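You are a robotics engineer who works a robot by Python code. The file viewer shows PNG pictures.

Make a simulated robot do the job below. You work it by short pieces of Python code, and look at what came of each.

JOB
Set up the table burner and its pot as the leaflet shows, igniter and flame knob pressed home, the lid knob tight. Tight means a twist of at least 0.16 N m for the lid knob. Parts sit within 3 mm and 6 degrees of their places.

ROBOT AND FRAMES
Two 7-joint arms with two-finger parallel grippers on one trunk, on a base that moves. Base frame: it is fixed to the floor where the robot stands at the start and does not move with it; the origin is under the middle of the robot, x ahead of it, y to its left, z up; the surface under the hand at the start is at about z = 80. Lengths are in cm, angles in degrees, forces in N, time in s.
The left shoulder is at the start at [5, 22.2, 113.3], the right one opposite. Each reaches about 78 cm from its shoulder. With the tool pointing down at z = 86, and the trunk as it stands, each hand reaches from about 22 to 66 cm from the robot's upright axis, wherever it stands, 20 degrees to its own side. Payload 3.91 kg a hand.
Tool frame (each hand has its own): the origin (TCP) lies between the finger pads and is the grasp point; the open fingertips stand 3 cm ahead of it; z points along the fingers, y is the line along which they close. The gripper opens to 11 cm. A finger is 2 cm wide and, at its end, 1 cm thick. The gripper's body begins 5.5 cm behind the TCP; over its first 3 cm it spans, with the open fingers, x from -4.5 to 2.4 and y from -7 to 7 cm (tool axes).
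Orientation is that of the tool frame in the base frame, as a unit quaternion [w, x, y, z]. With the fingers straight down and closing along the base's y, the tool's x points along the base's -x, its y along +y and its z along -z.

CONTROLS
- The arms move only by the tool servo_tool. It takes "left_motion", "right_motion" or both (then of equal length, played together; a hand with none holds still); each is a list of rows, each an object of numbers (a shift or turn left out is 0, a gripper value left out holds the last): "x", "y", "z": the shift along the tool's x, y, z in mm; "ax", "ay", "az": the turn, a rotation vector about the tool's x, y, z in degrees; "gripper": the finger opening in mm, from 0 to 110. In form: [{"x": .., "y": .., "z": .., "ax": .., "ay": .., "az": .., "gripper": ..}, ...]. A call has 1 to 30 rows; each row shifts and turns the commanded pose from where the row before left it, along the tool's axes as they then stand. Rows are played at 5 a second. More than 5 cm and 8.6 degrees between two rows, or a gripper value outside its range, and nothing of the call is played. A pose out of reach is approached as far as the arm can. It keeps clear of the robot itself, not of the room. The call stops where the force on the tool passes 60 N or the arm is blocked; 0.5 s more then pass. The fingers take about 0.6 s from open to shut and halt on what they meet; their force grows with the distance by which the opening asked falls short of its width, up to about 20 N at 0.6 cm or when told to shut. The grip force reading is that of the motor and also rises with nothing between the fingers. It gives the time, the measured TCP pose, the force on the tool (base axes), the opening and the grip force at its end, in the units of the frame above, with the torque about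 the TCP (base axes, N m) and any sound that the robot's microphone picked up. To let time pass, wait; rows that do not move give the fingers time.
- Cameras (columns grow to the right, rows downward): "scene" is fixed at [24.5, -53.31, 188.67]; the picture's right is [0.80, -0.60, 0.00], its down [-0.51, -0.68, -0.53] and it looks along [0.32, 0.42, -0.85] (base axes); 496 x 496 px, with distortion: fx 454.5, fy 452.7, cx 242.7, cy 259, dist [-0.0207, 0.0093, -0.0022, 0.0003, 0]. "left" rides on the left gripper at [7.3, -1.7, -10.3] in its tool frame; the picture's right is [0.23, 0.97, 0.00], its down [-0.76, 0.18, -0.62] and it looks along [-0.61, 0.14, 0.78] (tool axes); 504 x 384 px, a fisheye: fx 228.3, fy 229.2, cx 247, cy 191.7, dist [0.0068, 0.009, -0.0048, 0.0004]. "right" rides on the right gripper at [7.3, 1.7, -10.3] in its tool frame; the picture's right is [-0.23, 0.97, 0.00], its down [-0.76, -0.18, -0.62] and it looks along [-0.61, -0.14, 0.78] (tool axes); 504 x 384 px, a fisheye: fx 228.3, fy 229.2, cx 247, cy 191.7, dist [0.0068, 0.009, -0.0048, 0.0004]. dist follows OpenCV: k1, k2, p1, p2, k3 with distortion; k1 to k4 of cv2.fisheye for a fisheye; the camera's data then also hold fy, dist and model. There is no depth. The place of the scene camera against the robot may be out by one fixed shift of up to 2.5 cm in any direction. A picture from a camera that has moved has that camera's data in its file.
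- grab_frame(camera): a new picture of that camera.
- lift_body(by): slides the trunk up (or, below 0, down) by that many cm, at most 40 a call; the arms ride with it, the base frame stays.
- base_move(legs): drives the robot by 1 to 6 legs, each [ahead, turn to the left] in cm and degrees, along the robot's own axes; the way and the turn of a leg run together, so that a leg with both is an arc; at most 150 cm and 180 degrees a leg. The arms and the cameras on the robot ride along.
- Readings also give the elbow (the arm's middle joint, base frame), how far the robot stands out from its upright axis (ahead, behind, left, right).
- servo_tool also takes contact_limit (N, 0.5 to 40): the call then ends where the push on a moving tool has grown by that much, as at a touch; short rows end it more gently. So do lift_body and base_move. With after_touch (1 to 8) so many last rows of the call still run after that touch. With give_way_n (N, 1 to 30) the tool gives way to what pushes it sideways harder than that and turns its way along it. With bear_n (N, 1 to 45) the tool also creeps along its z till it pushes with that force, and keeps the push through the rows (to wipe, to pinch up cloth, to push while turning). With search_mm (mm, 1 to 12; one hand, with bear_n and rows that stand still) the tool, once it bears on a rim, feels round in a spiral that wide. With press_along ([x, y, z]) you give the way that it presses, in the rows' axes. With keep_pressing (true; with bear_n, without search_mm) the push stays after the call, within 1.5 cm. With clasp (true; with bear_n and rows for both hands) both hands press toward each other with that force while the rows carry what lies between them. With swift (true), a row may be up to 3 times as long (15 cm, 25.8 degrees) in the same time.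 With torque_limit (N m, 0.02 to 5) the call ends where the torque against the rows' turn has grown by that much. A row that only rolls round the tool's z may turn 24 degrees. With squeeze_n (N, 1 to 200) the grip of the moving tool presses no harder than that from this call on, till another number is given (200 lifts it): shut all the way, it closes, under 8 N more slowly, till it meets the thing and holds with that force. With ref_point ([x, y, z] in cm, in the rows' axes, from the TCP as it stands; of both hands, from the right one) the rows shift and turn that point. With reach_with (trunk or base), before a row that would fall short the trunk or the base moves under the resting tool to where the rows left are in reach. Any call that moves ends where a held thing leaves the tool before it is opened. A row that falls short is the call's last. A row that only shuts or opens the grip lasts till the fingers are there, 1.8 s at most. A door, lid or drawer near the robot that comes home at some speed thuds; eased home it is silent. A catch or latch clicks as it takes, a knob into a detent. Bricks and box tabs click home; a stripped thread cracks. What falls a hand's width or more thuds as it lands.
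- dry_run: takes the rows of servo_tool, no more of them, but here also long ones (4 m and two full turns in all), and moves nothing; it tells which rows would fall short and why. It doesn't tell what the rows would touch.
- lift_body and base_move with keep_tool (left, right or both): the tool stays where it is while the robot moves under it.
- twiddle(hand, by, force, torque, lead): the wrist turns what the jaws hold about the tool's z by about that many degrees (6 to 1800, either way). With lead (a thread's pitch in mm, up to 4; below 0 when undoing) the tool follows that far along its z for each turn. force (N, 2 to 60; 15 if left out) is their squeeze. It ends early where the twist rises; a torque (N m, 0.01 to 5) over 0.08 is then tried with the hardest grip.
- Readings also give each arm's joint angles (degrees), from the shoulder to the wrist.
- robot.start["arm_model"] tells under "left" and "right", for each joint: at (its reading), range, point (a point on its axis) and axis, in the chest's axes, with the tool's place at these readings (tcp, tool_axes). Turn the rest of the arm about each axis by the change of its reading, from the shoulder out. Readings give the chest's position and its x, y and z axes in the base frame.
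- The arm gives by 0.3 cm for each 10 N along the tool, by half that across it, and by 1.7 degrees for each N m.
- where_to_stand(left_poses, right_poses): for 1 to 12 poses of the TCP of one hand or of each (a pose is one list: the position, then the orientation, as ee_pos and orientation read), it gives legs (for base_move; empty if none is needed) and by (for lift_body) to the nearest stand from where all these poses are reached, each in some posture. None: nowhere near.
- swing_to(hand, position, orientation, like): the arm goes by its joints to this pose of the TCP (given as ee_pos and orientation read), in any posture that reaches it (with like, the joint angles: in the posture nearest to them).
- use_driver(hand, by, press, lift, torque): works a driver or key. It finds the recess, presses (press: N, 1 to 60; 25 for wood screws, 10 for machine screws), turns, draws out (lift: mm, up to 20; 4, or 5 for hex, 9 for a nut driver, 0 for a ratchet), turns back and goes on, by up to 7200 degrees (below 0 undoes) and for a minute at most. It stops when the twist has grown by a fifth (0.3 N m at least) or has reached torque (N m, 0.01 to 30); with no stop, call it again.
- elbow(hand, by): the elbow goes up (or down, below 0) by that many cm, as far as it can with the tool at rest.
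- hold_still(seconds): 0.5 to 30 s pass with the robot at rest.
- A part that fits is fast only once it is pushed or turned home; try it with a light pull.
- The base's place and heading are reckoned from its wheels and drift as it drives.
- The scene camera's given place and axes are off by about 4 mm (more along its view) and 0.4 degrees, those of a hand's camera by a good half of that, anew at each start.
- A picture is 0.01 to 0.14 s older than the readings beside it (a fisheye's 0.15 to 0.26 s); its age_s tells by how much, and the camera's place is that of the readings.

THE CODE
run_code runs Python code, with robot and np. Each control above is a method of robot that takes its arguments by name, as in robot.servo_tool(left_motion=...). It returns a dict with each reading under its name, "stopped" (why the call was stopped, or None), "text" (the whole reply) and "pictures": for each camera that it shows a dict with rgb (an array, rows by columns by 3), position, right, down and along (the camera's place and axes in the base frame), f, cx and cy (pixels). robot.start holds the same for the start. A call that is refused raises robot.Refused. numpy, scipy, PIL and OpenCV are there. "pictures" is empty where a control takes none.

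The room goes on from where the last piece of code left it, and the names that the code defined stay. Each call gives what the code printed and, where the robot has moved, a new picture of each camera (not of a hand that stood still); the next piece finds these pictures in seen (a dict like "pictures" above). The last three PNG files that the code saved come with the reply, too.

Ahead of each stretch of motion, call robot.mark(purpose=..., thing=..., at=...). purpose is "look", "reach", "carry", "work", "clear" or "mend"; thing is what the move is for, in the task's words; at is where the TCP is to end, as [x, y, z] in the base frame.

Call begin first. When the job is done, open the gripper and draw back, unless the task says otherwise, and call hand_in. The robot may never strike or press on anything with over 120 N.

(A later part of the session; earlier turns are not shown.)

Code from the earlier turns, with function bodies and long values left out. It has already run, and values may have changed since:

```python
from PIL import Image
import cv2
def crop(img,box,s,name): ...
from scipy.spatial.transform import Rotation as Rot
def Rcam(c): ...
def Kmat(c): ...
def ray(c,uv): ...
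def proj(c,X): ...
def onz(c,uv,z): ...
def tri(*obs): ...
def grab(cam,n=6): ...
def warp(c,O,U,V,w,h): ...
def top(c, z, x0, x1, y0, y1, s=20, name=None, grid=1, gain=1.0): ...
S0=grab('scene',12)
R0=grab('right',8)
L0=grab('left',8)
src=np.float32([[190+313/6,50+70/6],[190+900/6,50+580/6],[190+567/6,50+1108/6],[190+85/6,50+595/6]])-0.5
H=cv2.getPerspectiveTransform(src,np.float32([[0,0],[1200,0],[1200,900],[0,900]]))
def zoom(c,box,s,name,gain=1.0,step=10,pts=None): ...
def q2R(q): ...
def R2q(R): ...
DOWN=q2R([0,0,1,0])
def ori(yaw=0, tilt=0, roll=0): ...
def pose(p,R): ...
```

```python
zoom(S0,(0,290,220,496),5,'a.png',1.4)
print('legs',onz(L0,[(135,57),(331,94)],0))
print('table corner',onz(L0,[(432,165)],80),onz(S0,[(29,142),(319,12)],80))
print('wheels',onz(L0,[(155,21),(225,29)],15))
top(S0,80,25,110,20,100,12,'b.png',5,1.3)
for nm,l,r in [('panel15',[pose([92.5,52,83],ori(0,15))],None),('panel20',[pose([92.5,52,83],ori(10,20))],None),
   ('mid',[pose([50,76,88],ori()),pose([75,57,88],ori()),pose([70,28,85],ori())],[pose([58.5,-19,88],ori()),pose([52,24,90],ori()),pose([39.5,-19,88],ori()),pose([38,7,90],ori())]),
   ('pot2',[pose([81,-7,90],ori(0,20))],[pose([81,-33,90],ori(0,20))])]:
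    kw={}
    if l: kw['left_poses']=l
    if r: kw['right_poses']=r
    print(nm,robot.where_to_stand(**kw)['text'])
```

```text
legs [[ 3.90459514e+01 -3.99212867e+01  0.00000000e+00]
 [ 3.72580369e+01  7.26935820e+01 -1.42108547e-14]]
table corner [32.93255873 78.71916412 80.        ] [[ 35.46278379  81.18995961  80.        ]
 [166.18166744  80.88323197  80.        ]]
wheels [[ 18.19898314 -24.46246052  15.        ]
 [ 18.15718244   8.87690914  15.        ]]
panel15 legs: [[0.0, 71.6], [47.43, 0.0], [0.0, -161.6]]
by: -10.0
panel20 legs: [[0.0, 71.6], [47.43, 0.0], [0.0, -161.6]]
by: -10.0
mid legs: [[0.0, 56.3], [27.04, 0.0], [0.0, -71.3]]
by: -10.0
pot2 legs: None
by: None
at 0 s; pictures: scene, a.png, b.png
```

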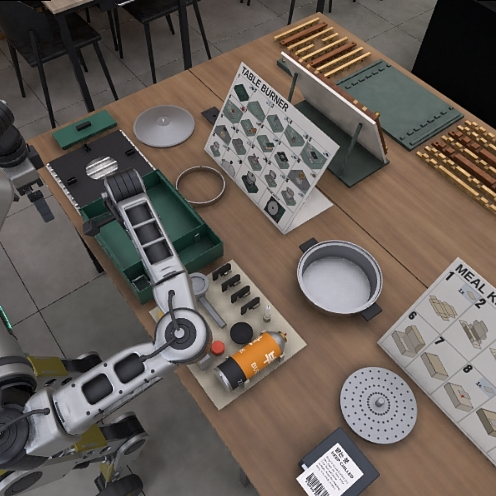

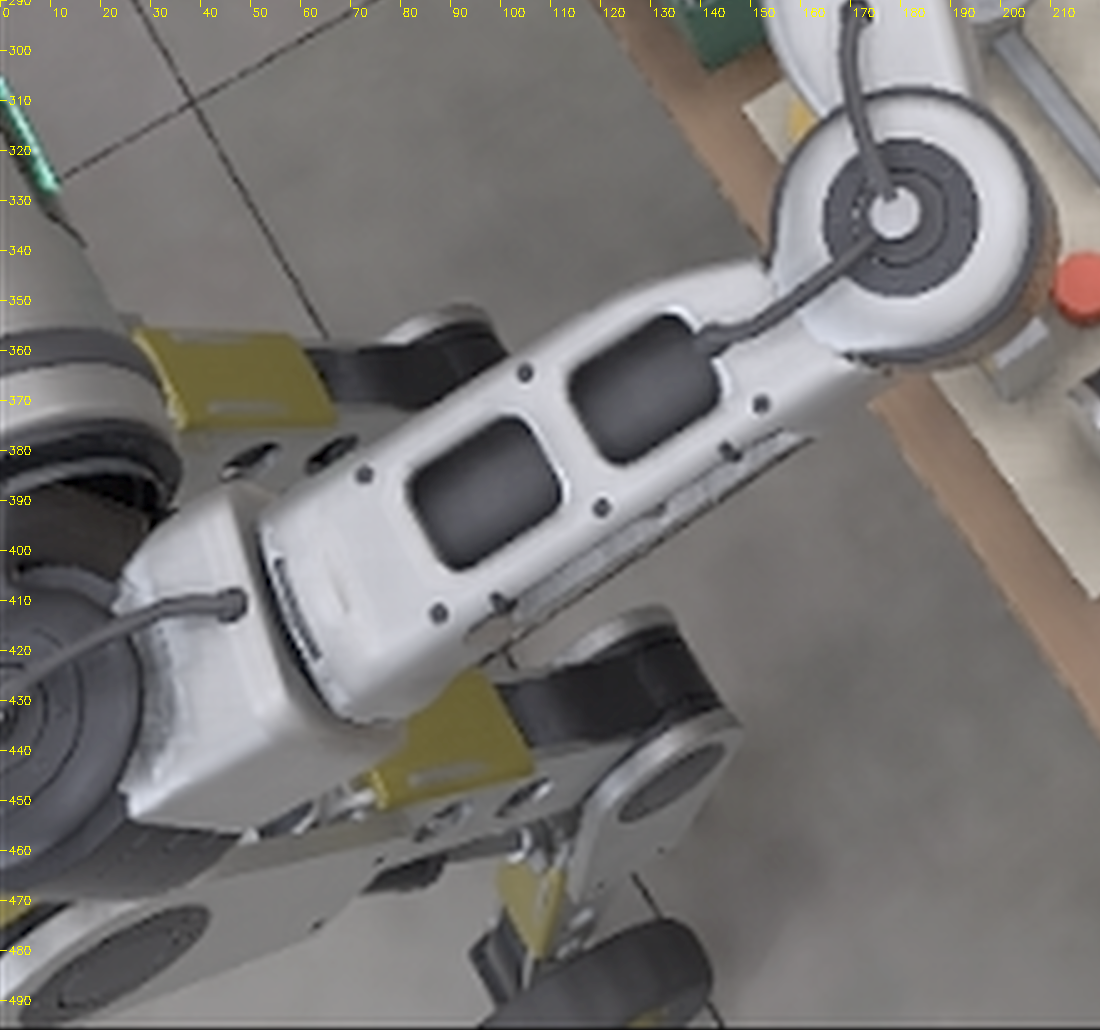

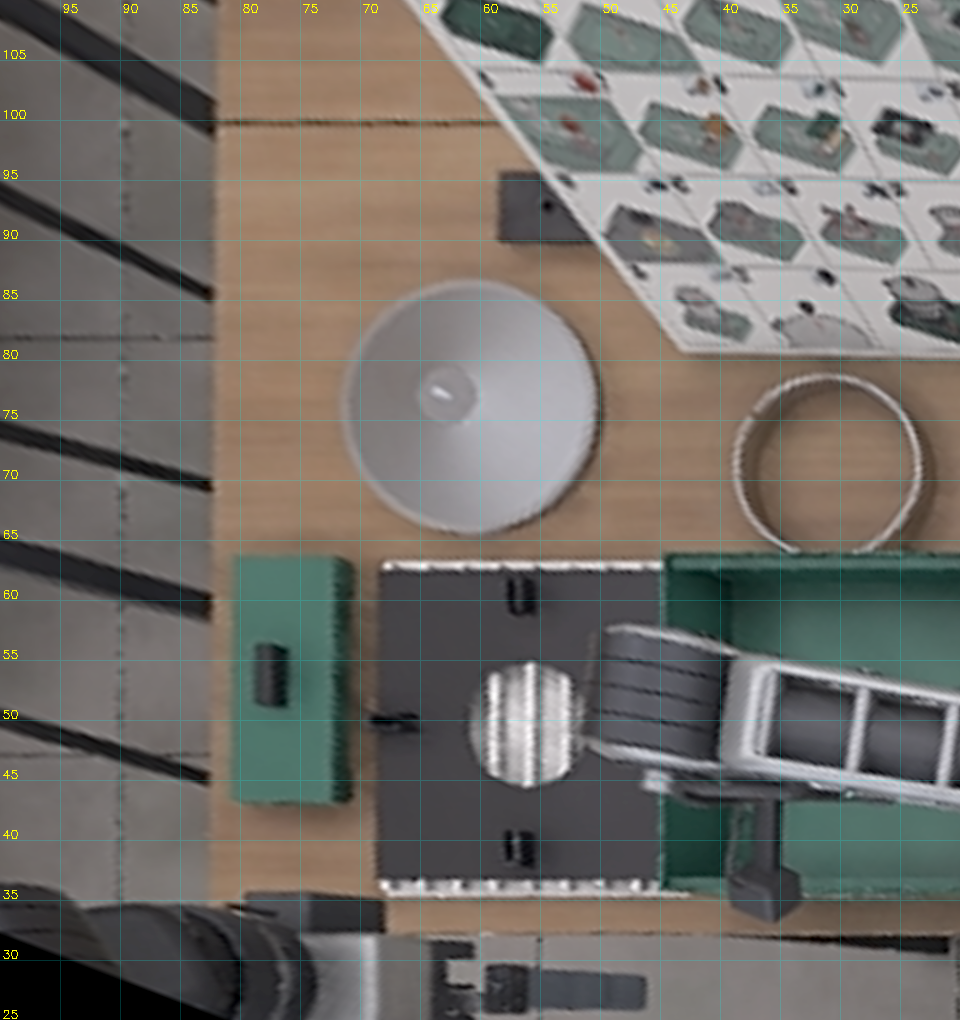

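```python
def stand(l=None,r=None):
    kw={}
    if l: kw['left_poses']=l
    if r: kw['right_poses']=r
    o=robot.where_to_stand(**kw)
    if o['legs'] is None: return None
    x,y,h=ST['robot x, y, heading']
    for a,t in o['legs']:
        x+=a*np.cos(np.radians(h+t/2)); y+=a*np.sin(np.radians(h+t/2)); h+=t
    return round(x,1),round(y,1),round(h,1),o['by']
ST=robot.start
for z in (83,90,96,104):
  for x in (80,85,88,91,94):
    print(z,x,stand([pose([x,20,z],ori())]))
for t in (5,10,25,35,45): print(t,stand([pose([92.5,52,83],ori(0,t))]))
```

```text
83 80 (np.float64(14.7), np.float64(0.2), -30.1, -10.0)
83 85 (np.float64(14.8), np.float64(22.7), -90.1, -10.0)
83 88 (np.float64(14.8), np.float64(22.7), -90.1, -10.0)
83 91 (np.float64(14.8), np.float64(22.7), -90.1, -10.0)
83 94 None
90 80 (np.float64(14.7), np.float64(0.2), -30.1, 0.0)
90 85 (np.float64(14.8), np.float64(22.7), -90.1, 0.0)
90 88 (np.float64(14.8), np.float64(22.7), -90.1, 0.0)
90 91 (np.float64(14.8), np.float64(22.7), -90.1, 0.0)
90 94 None
96 80 (np.float64(14.7), np.float64(0.2), -30.1, 0.0)
96 85 (np.float64(14.8), np.float64(22.7), -90.1, 0.0)
96 88 (np.float64(14.8), np.float64(22.7), -90.1, 0.0)
96 91 (np.float64(14.8), np.float64(22.7), -90.1, 0.0)
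96 94 None
104 80 (np.float64(14.7), np.float64(0.2), -30.1, 0.0)
104 85 (np.float64(14.8), np.float64(22.7), -90.1, 0.0)
104 88 (np.float64(14.8), np.float64(22.7), -90.1, 0.0)
104 91 (np.float64(14.8), np.float64(22.7), -90.1, 0.0)
104 94 None
5 (np.float64(67.4), np.float64(97.6), -90.1, 0.0)
10 (np.float64(14.8), np.float64(45.2), -90.1, -10.0)
25 (np.float64(14.8), np.float64(45.2), -90.1, -10.0)
35 (np.float64(14.8), np.float64(30.2), -30.1, -10.0)
45 (np.float64(14.8), np.float64(30.2), -30.1, -10.0)
at 0 s; pictures: scene
```

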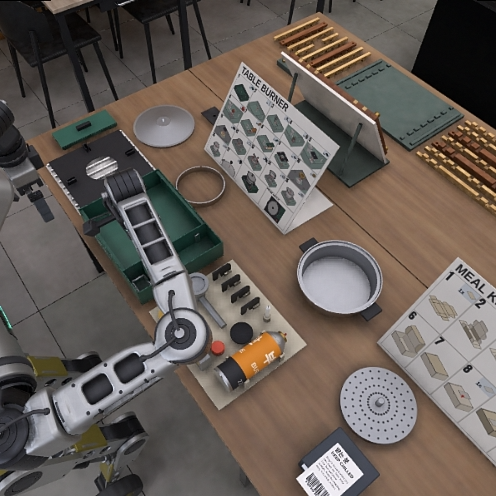

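```python
def brief(o,h=None):
    global ST
    ST=o
    s='t=%s stopped=%s'%(o['time_s'],o['stopped'])
    for hh in (['left','right'] if h is None else [h]):
        R=q2R(o[hh+'_orientation']); z=R.apply([0,0,1]); y=R.apply([0,1,0])
        s+='\n %s p=%s z=%s yaw=%.1f F=%s M=%s gap=%s gf=%s q=%s'%(hh,o[hh+'_ee_pos'],z.round(3),np.degrees(np.arctan2(-y[0],y[1])),o[hh+'_contact_force'],o[hh+'_moment'],o[hh+'_finger_gap'],o[hh+'_gripper_force'],o[hh+'_joint angles'])
    known=('time_s','left_','right_','trunk travel','robot x','stands out','chest ')
    for ln in o['text'].split('\n'):
        if not ln.startswith(known): s+='\n | '+ln
    print(s)
robot.mark(purpose='reach',thing='igniter',at=[50.4,16.3,106.3])
o=robot.base_move(legs=[[0,66],[27.3,0],[0,-81]])
brief(o); print(o['robot x, y, heading'],o['chest position'],o['stands out'])
```

```text
t=8.2 stopped=None
 left p=[43.34, 36.66, 115.54] z=[ 0.002 -0.002 -1.   ] yaw=-18.1 F=[0.1, -0.1, 0.8] M=[0.01, 0.0, -0.02] gap=10.99 gf=0.1 q=[-8.8, 130.1, 46.5, 125.2, 140.8, -89.7, 55.4]
 right p=[50.04, 14.3, 106.17] z=[ 0.  0. -1.] yaw=-18.2 F=[0.2, -0.1, 0.2] M=[0.03, -0.01, 0.01] gap=10.98 gf=0.0 q=[98.8, 10.1, -78.1, 89.7, -81.1, 103.4, -98.5]
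[10.84, 25.02, -17.9] [11.18, 25.21, 113.3] [44.8, 29.3, 51.1, 31.4]
at 8 s; pictures: scene, right, left
```

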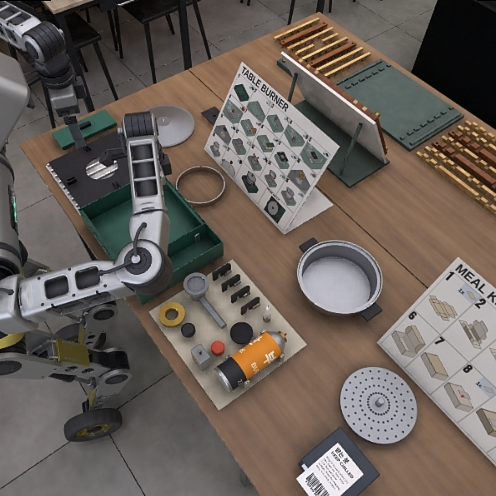

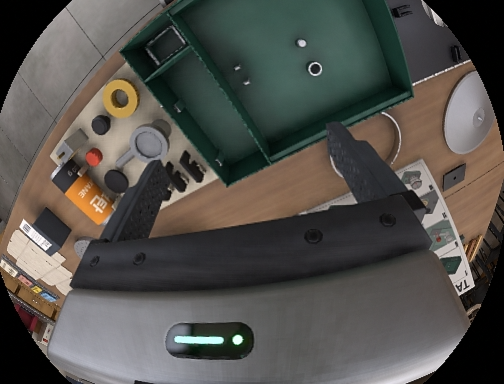

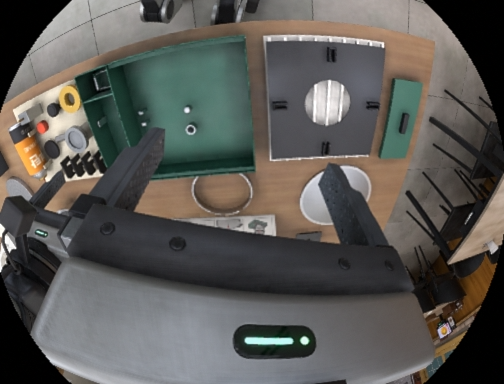

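```python
S1=grab('scene',8); R1=grab('right',8); L1=grab('left',8)
from scipy.spatial.transform import Slerp
def cur(h): return np.array(ST[h+'_ee_pos'],float),q2R(ST[h+'_orientation'])
def path_poses(p0,R0_,wps,step=3.5,ang=7.5,n=None,ease=True):
    # wps: list of (p,R); smooth (corner rounded) path, returns poses
    P=[np.array(p0,float)]+[np.array(w[0],float) for w in wps]; Rs=[R0_]+[w[1] for w in wps]
    L=[max(np.linalg.norm(P[i+1]-P[i])/step,np.degrees((Rs[i].inv()*Rs[i+1]).magnitude())/ang,1e-3) for i in range(len(wps))]
    out=[]
    if n is not None:
        tot=sum(L); ns=[max(1,int(round(l/tot*n))) for l in L]
        ns[int(np.argmax(L))]+=n-sum(ns)
    else: ns=[max(1,int(np.ceil(l))) for l in L]
    for i,k in enumerate(ns):
        sl=Slerp([0,1],Rot.concatenate([Rs[i],Rs[i+1]]))
        for j in range(1,k+1):
            t=j/k; out.append((P[i]+(P[i+1]-P[i])*t,sl(t),i))
    return out
def to_rows(p0,R0_,poses,grips=None):
    rows=[]; p=np.array(p0,float); R=R0_
    for k,(q,Q,i) in enumerate(poses):
        d=R.inv().apply(q-p)*10; a=np.degrees((R.inv()*Q).as_rotvec())
        r=dict(x=float(d[0]),y=float(d[1]),z=float(d[2]),ax=float(a[0]),ay=float(a[1]),az=float(a[2]))
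        if grips is not None and grips[i] is not None: r['gripper']=float(grips[i])
        rows.append(r); p=q; R=Q
    return rows
def mk(h,wps,step=3.5,ang=7.5,n=None):
    p0,R0_=cur(h)
    ps=path_poses(p0,R0_,[(w[0],w[1]) for w in wps],step,ang,n)
    return to_rows(p0,R0_,ps,[w[2] if len(w)>2 else None for w in wps])
def dry(h,wps,**k):
    o=robot.dry_run(**{h+'_motion':mk(h,wps,**k)}); print(o['text'][:900])
def go(h,wps,step=3.5,ang=7.5,n=None,pad=0,**kw):
    rows=mk(h,wps,step,ang,n)+[{'x':0.0} for _ in range(pad)]
    o=robot.servo_tool(**{h+'_motion':rows},**kw); brief(o,h); return o
def go2(lw,rw,step=3.5,ang=7.5,pad=0,**kw):
    n=max(len(mk('left',lw,step,ang)),len(mk('right',rw,step,ang)))
    o=robot.servo_tool(left_motion=mk('left',lw,step,ang,n)+[{'x':0.0}]*pad,right_motion=mk('right',rw,step,ang,n)+[{'x':0.0}]*pad,**kw); brief(o); return o
zoom(L1,(170,20,440,240),5,'a.png',1.4)
zoom(R1,(110,0,420,200),4.3,'b.png',1.4)
zoom(R1,(380,60,504,300),5,'c.png',1.3)
print('pin',tri((R1,(301,43)),(L1,(187,109))))
print('sock',tri((R1,(315,68)),(L1,(191,130))))
dry('left',[([73,24,105],ori(-5,55))])
dry('right',[([56,-17,98],ori(0))])
```

```text
pin (array([48.13, 24.47, 83.08]), [0.17, 0.17])
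sock (array([52.29, 24.57, 83.73]), [0.33, 0.33])
every row is in reach
every row is in reach
at 8 s; pictures: scene, a.png, b.png, c.png
```

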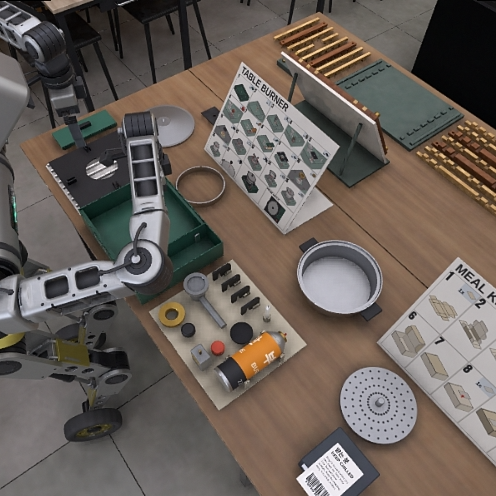

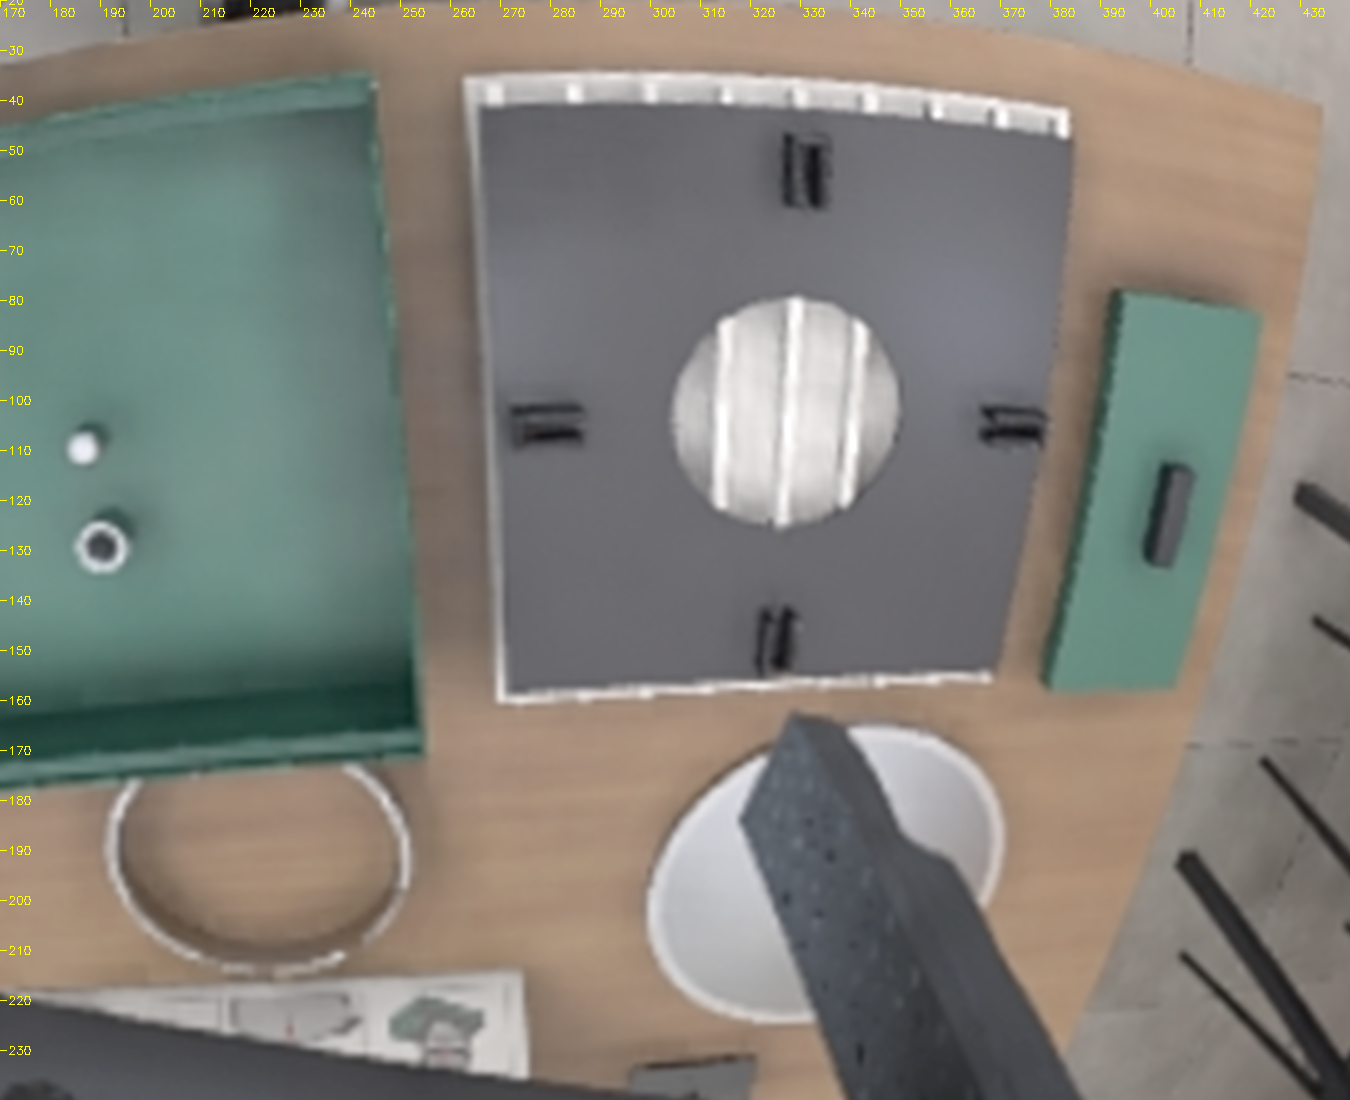

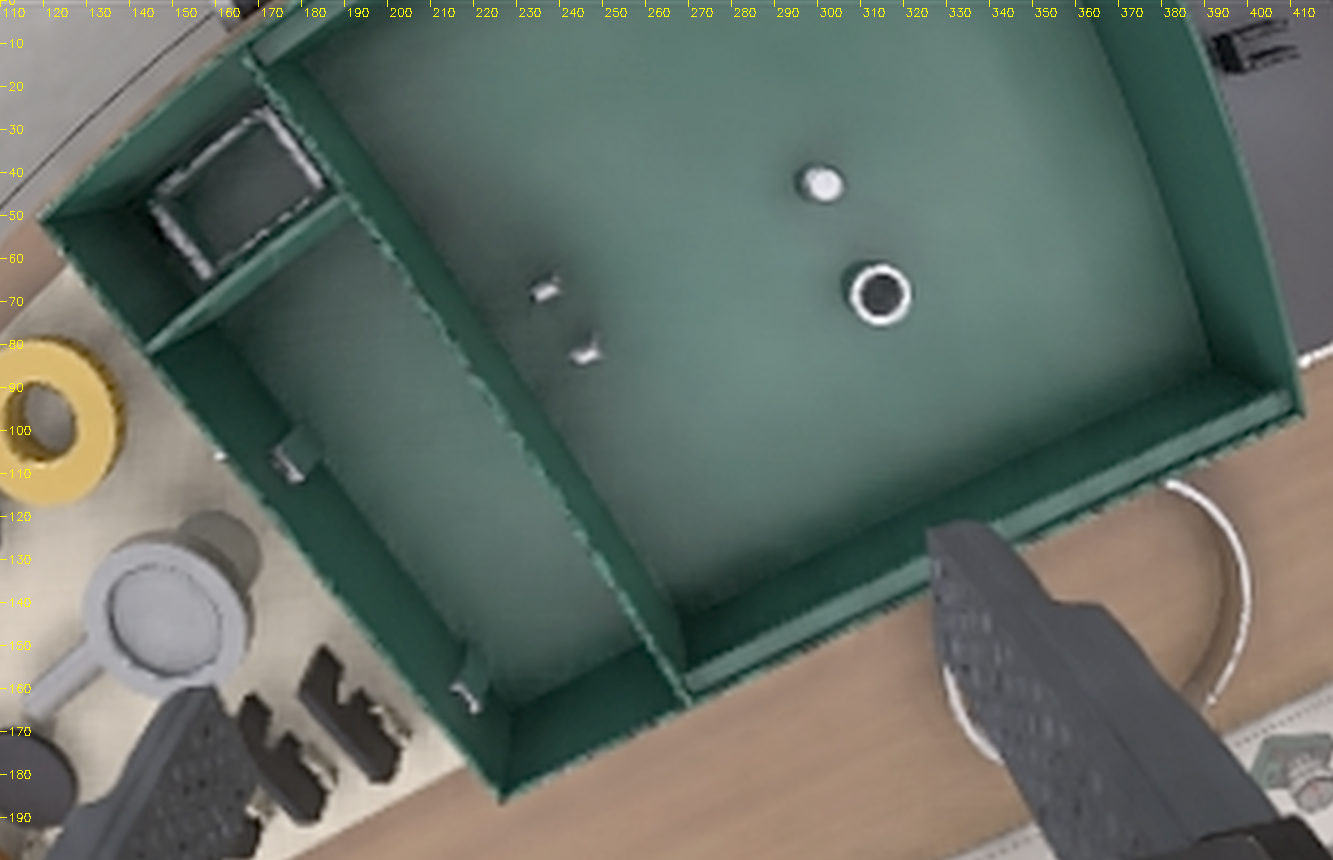

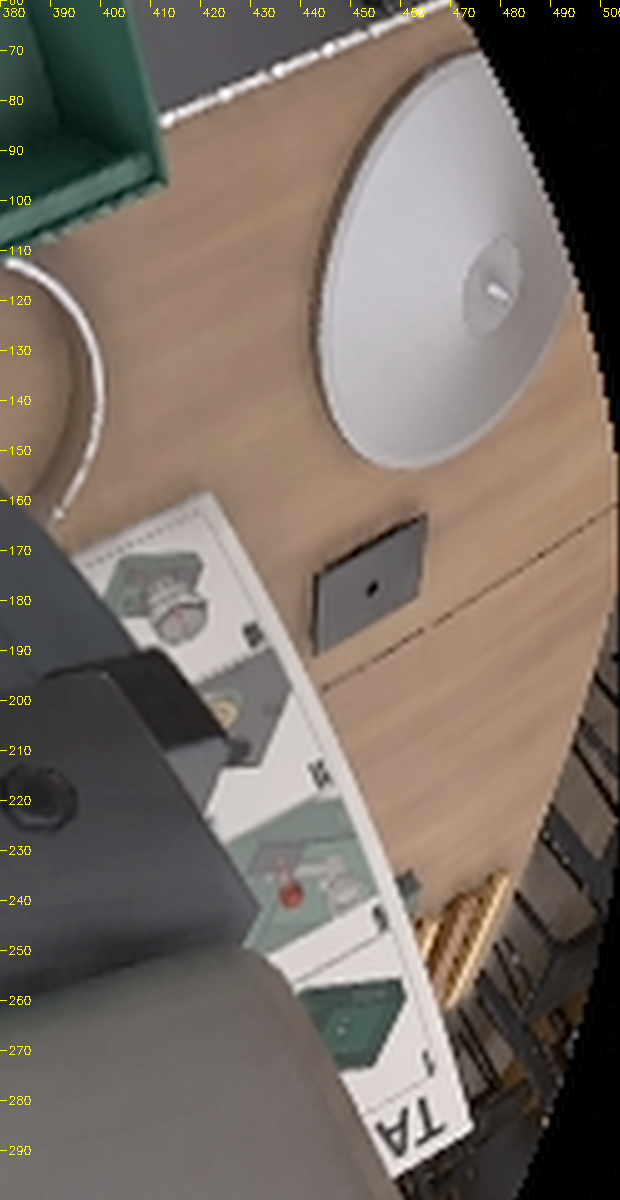

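```python
def shifted(c,d): c=dict(c); c['position']=c['position']+np.array(d); return c
S1c=shifted(S1,[0.1,-1.5,0])
print('leaflet TL',tri((R1,(475,286)),(S1c,(241.7,61.2))),'BL',onz(R1,(422,158),80))
print('ign base',onz(S1c,(266.3,318.5),80.5),onz(R0,(169,200),80.5))
robot.mark(purpose='look',thing='leaflet',at=[73,24,105])
o=go2([([58,31,113],ori(-12,28)),([73,24,105],ori(-5,55))],[([55,-2,103],ori(-8),70),([57,-17.5,97.5],ori(0),45)])
```

```text
leaflet TL (array([ 96.52,  41.64, 106.24]), [0.26, 0.26]) BL [80.54375868 41.67761244 80.        ]
ign base [ 58.94483618 -19.28426216  80.5       ] [ 59.36564841 -19.92342669  80.5       ]
t=10.9 stopped=None
 left p=[73.01, 24.14, 104.88] z=[ 0.814 -0.072 -0.576] yaw=-5.1 F=[-0.5, -0.1, -1.5] M=[0.03, 0.0, 0.01] gap=10.99 gf=0.0 q=[-59.7, 147.0, 55.5, 103.0, 52.2, -63.3, 97.1]
 right p=[56.93, -17.38, 97.42] z=[ 0.002  0.004 -1.   ] yaw=0.0 F=[0.4, 0.6, 0.9] M=[-0.01, 0.01, -0.01] gap=4.47 gf=0.0 q=[91.5, 35.4, -86.2, 63.4, -90.9, 94.7, -170.1]
 | left joints allow a turn about the tool's z of: [270.0, -80.0]
 | right joints allow a turn about the tool's z of: [340.0, 0.0]
at 11 s; pictures: scene, right, left
```

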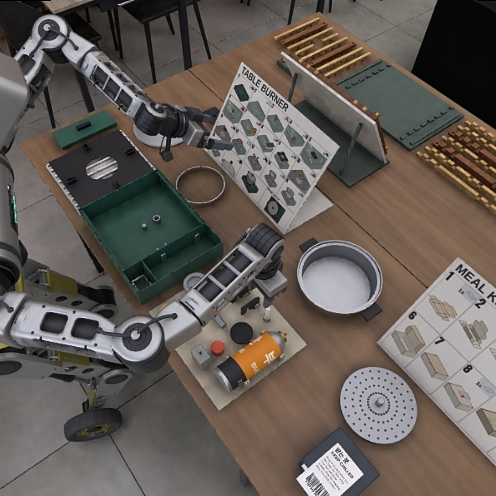

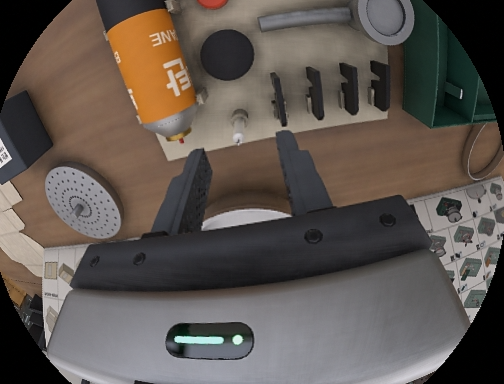

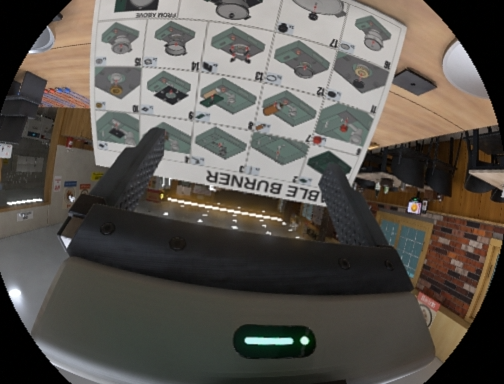

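```python
S2=grab('scene',8); R2=grab('right',10); L2=grab('left',20)
TL=np.array([96.5,41.65,106.2]); BL=np.array([80.5,41.65,80]); U=np.array([-0.5,-42.6,0])
def leaf(c,u0,u1,v0,v1,w,name):
    V=BL-TL; h=int(w*(v1-v0)*np.linalg.norm(V)/((u1-u0)*42.6))
    im=warp(c,TL+u0*U+v0*V,U*(u1-u0)/w,V*(v1-v0)/h,w,h)
    f=im.astype(float); f=f+1.2*(f-cv2.GaussianBlur(f,(0,0),w/(u1-u0)/300))
    im=(255*np.clip(f/215,0,1)**0.8).astype(np.uint8); Image.fromarray(im).save(name)
leaf(L2,0,1,0,1,1400,'a.png'); leaf(L2,0.15,0.82,0.08,0.56,1500,'b.png'); leaf(L2,0.15,0.82,0.52,1,1500,'c.png')
```

```text
at 11 s; pictures: a.png, b.png, c.png
```

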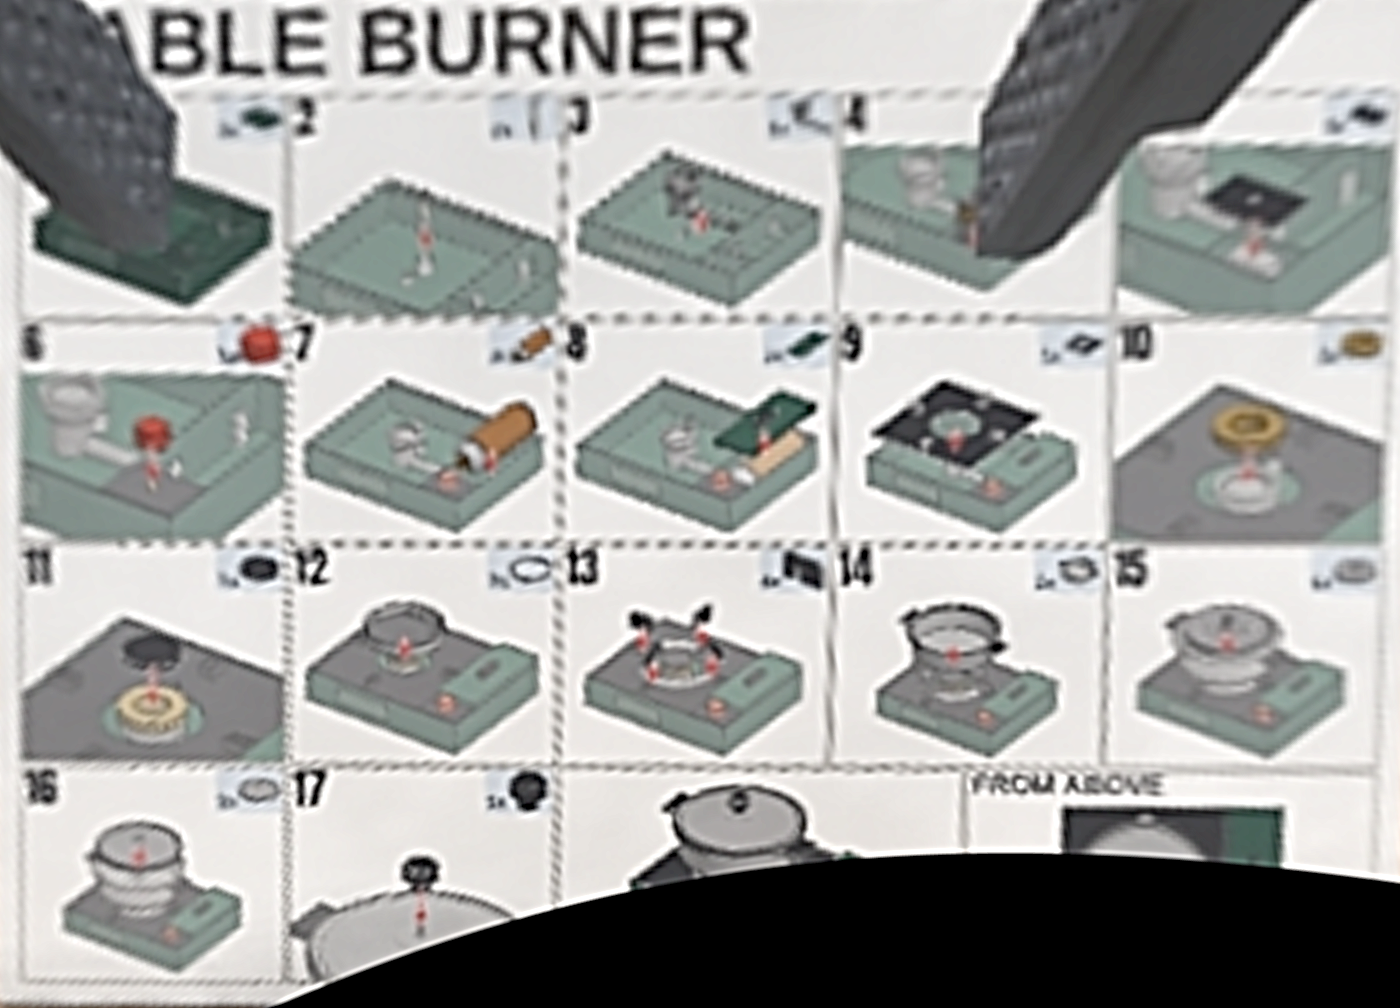

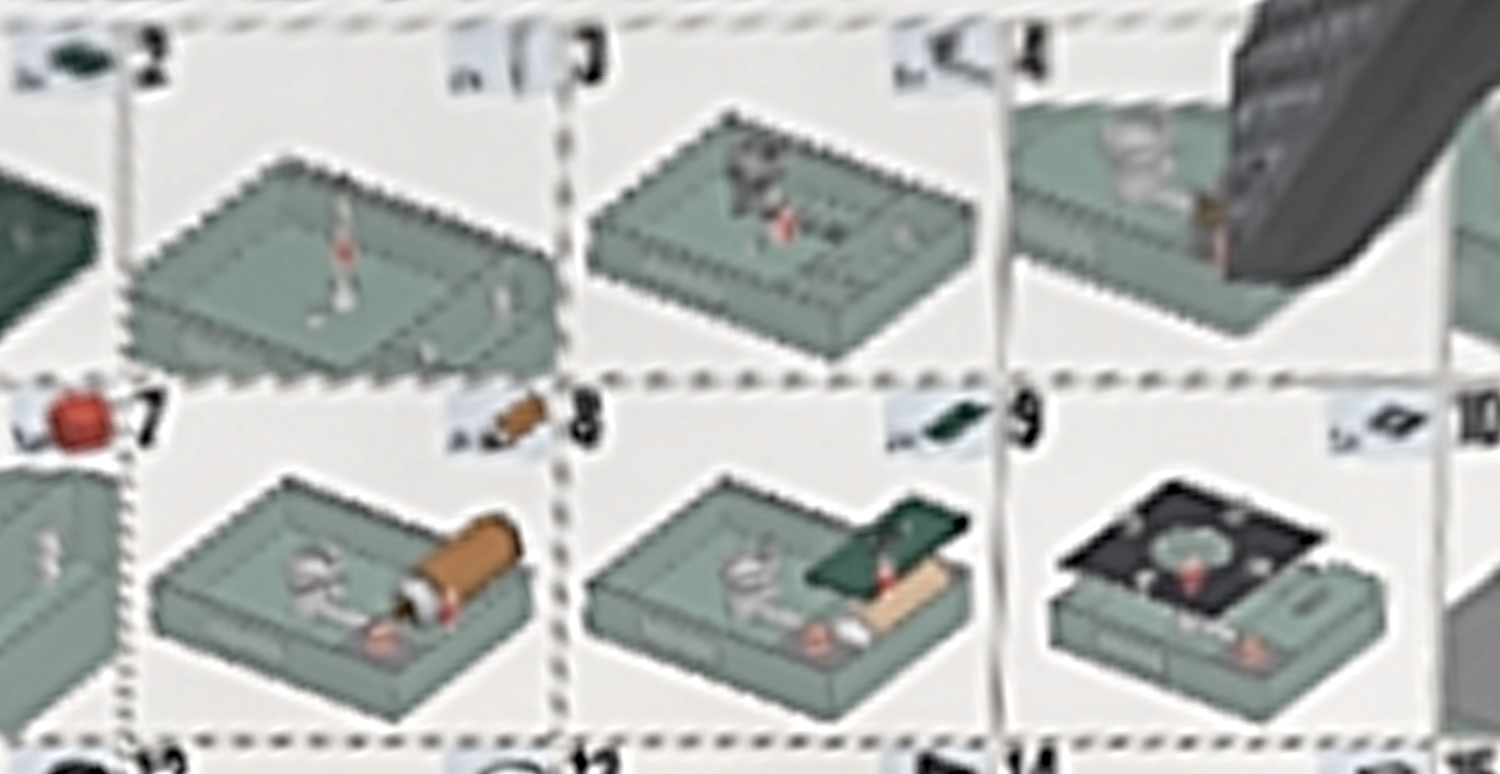

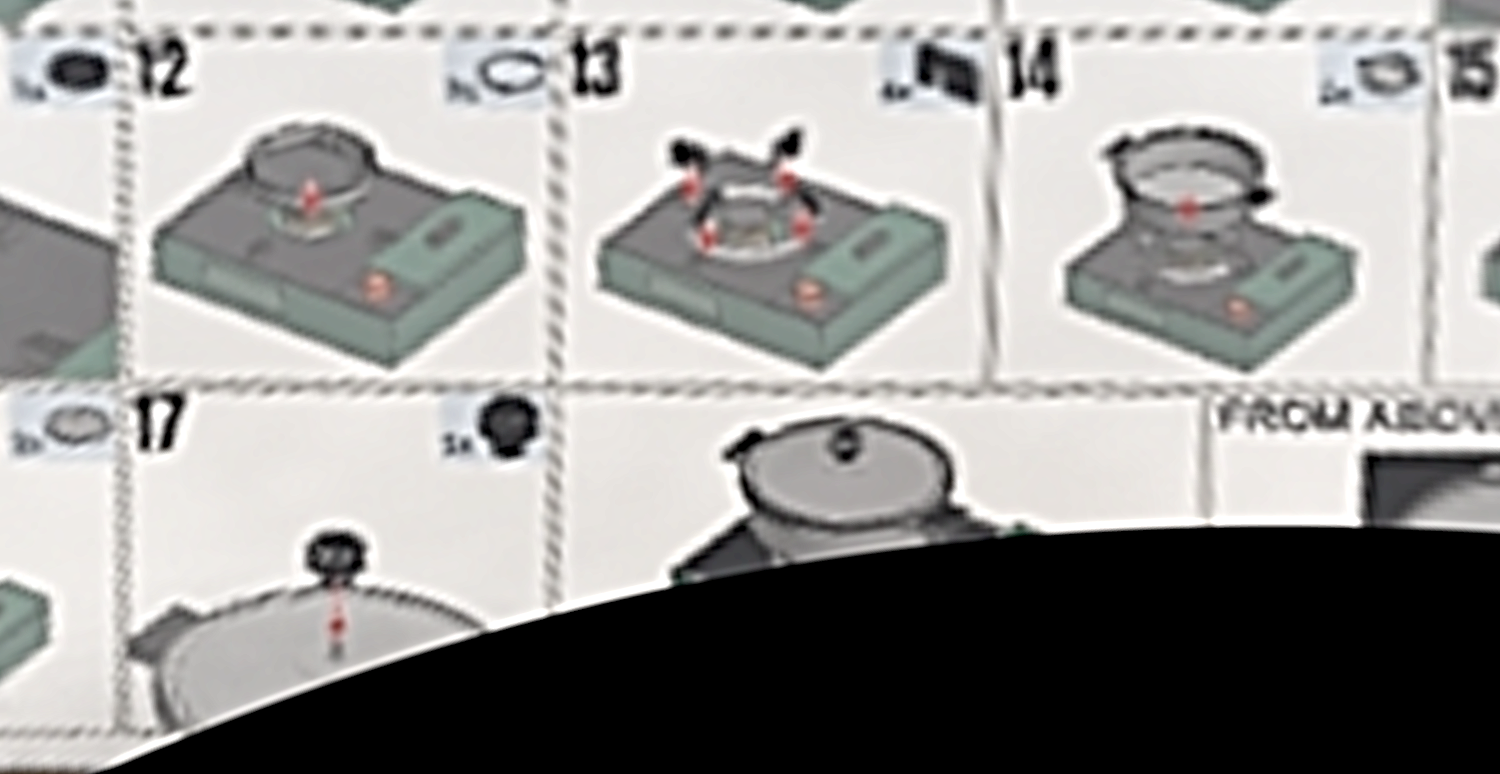

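```python
leaf(L2,0.39,0.61,0.53,0.77,1000,'a.png')
zoom(R2,(150,0,420,170),5.2,'b.png',1.4)
zoom(S2,(80,160,230,310),7,'c.png',1.5)
```

```text
at 11 s; pictures: a.png, b.png, c.png
```

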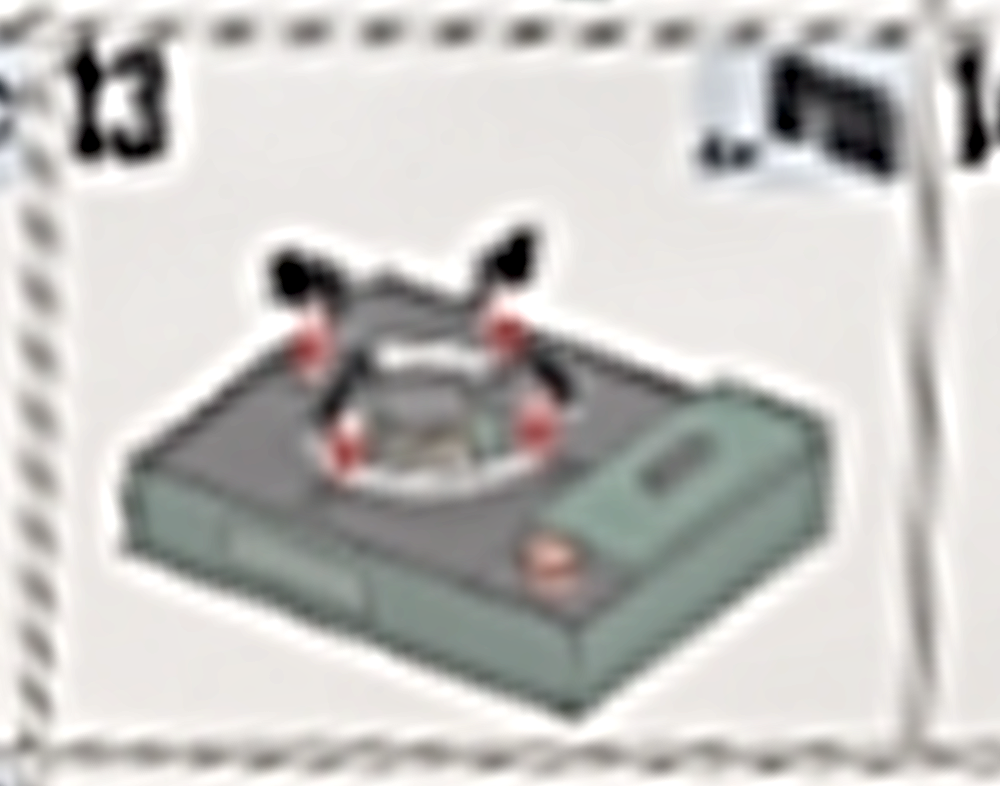

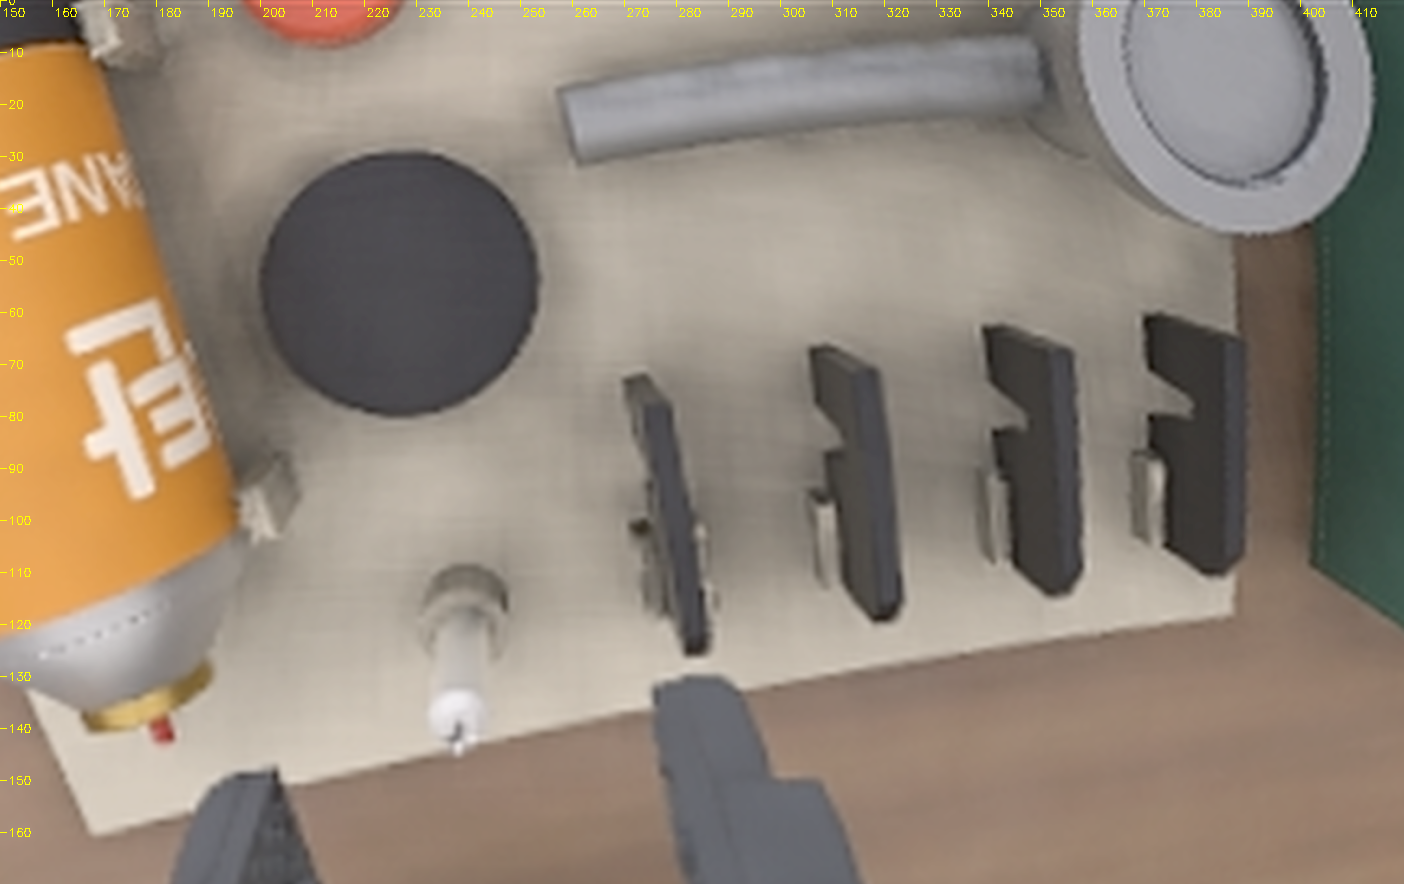

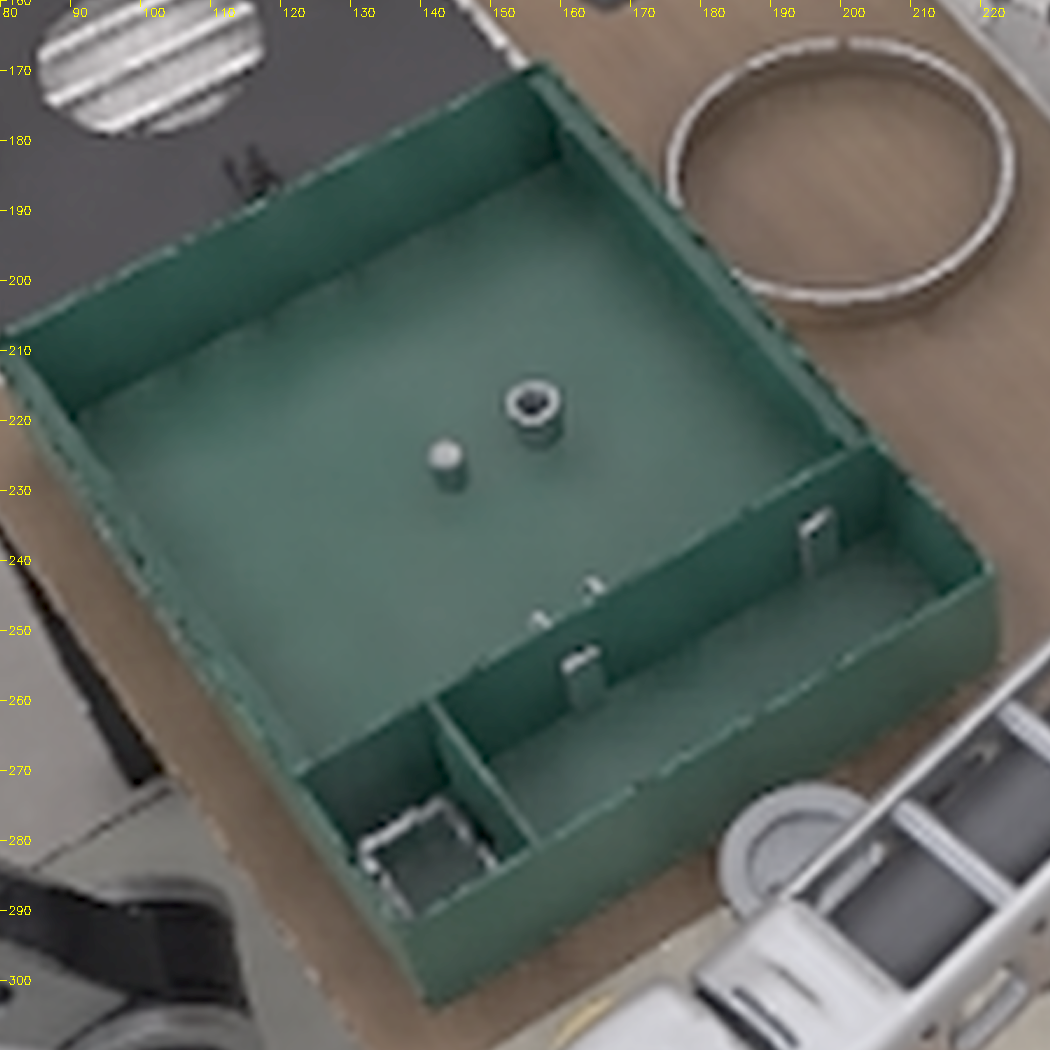

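```python
def toolpose(c,h):
    # tool pose from nominal camera data
    sg=1 if h=='right' else -1
    Rt=NOM[h][1]; R=Rcam(c)@Rt.T
    u,s,vt=np.linalg.svd(R); R=u@vt
    return c['position']-R@NOM[h][0],R
NOM={}
for h,c in (('right',R2),('left',L2)):
    p,R=cur(h); print(h,R.inv().apply(c['position']-p),(R.as_matrix().T@Rcam(c)).T.round(4))
o=robot.start
for h in ('right','left'):
    c=o['pictures'][h]; p=np.array(o[h+'_ee_pos']); R=q2R(o[h+'_orientation']); print(h,R.inv().apply(c['position']-p),(R.as_matrix().T@Rcam(c)).T.round(4))
def toolcam(h):
    p,R=cur(h); c=dict(R2 if h=='right' else L2); M=R.as_matrix().T
    c['position']=M@(c['position']-p)
    for k in ('right','down','along'): c[k]=M@c[k]
    return c
TR=toolcam('right'); TLf=toolcam('left')
def tips(g): return np.array([[sx,sy*g/2,3] for sy in (-1,1) for sx in (1,-1)])
def multi(items,name,cols=2):
    ims=[zoom(c,box,s,None,g,5,pts) for c,box,s,g,pts in items]
    H=max(i.shape[0] for i in ims); W=max(i.shape[1] for i in ims); rows=(len(ims)+cols-1)//cols
    out=np.zeros((rows*(H+4),cols*(W+4),3),np.uint8)
    for k,i in enumerate(ims): out[(k//cols)*(H+4):(k//cols)*(H+4)+i.shape[0],(k%cols)*(W+4):(k%cols)*(W+4)+i.shape[1]]=i
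    Image.fromarray(out).save(name)
a=proj(TR,tips(10.98)); b=proj(TR,tips(4.47)); c_=proj(TLf,tips(10.99)); print(a,b,c_)
multi([(R1,(140,150,190,200),12,1.6,a),(R1,(310,110,360,160),12,1.6,a),(R2,(180,135,230,185),12,1.6,b),(R2,(260,120,310,170),12,1.6,b)],'a.png')
multi([(L1,(130,115,180,165),12,1.6,c_),(L1,(305,150,355,200),12,1.6,c_),(L2,(130,115,180,165),12,1.6,c_),(L2,(305,150,355,200),12,1.6,c_)],'b.png')
```

```text
right [  7.21963278   1.83073444 -10.18721816] [[-0.2286  0.9736  0.0027]
 [-0.7631 -0.1775 -0.6215]
 [-0.6045 -0.1441  0.7834]]
left [  7.2744064   -1.49656061 -10.35765021] [[ 2.260e-01  9.742e-01  4.000e-04]
 [-7.624e-01  1.772e-01 -6.222e-01]
 [-6.063e-01  1.404e-01  7.828e-01]]
right [  7.32         1.7604565  -10.22649954] [[-0.2257  0.9742  0.0036]
 [-0.7624 -0.1743 -0.6232]
 [-0.6065 -0.1435  0.782 ]]
left [  7.15231575  -1.72622292 -10.29523841] [[ 0.2268  0.974  -0.0026]
 [-0.7636  0.1763 -0.621 ]
 [-0.6044  0.1429  0.7838]]
[[165.60559391 160.72213723]
 [176.53156957 183.23999832]
 [325.94561162 126.97960153]
 [327.42576385 153.77276548]] [[208.8659686  149.95836046]
 [217.83095029 174.4935521 ]
 [276.35020561 135.62997184]
 [281.12194121 162.08768151]] [[164.738299   125.78027863]
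 [163.55053942 152.25854502]
 [324.27750808 158.80936267]
 [313.67018756 181.36407353]]
at 11 s; pictures: a.png, b.png
```

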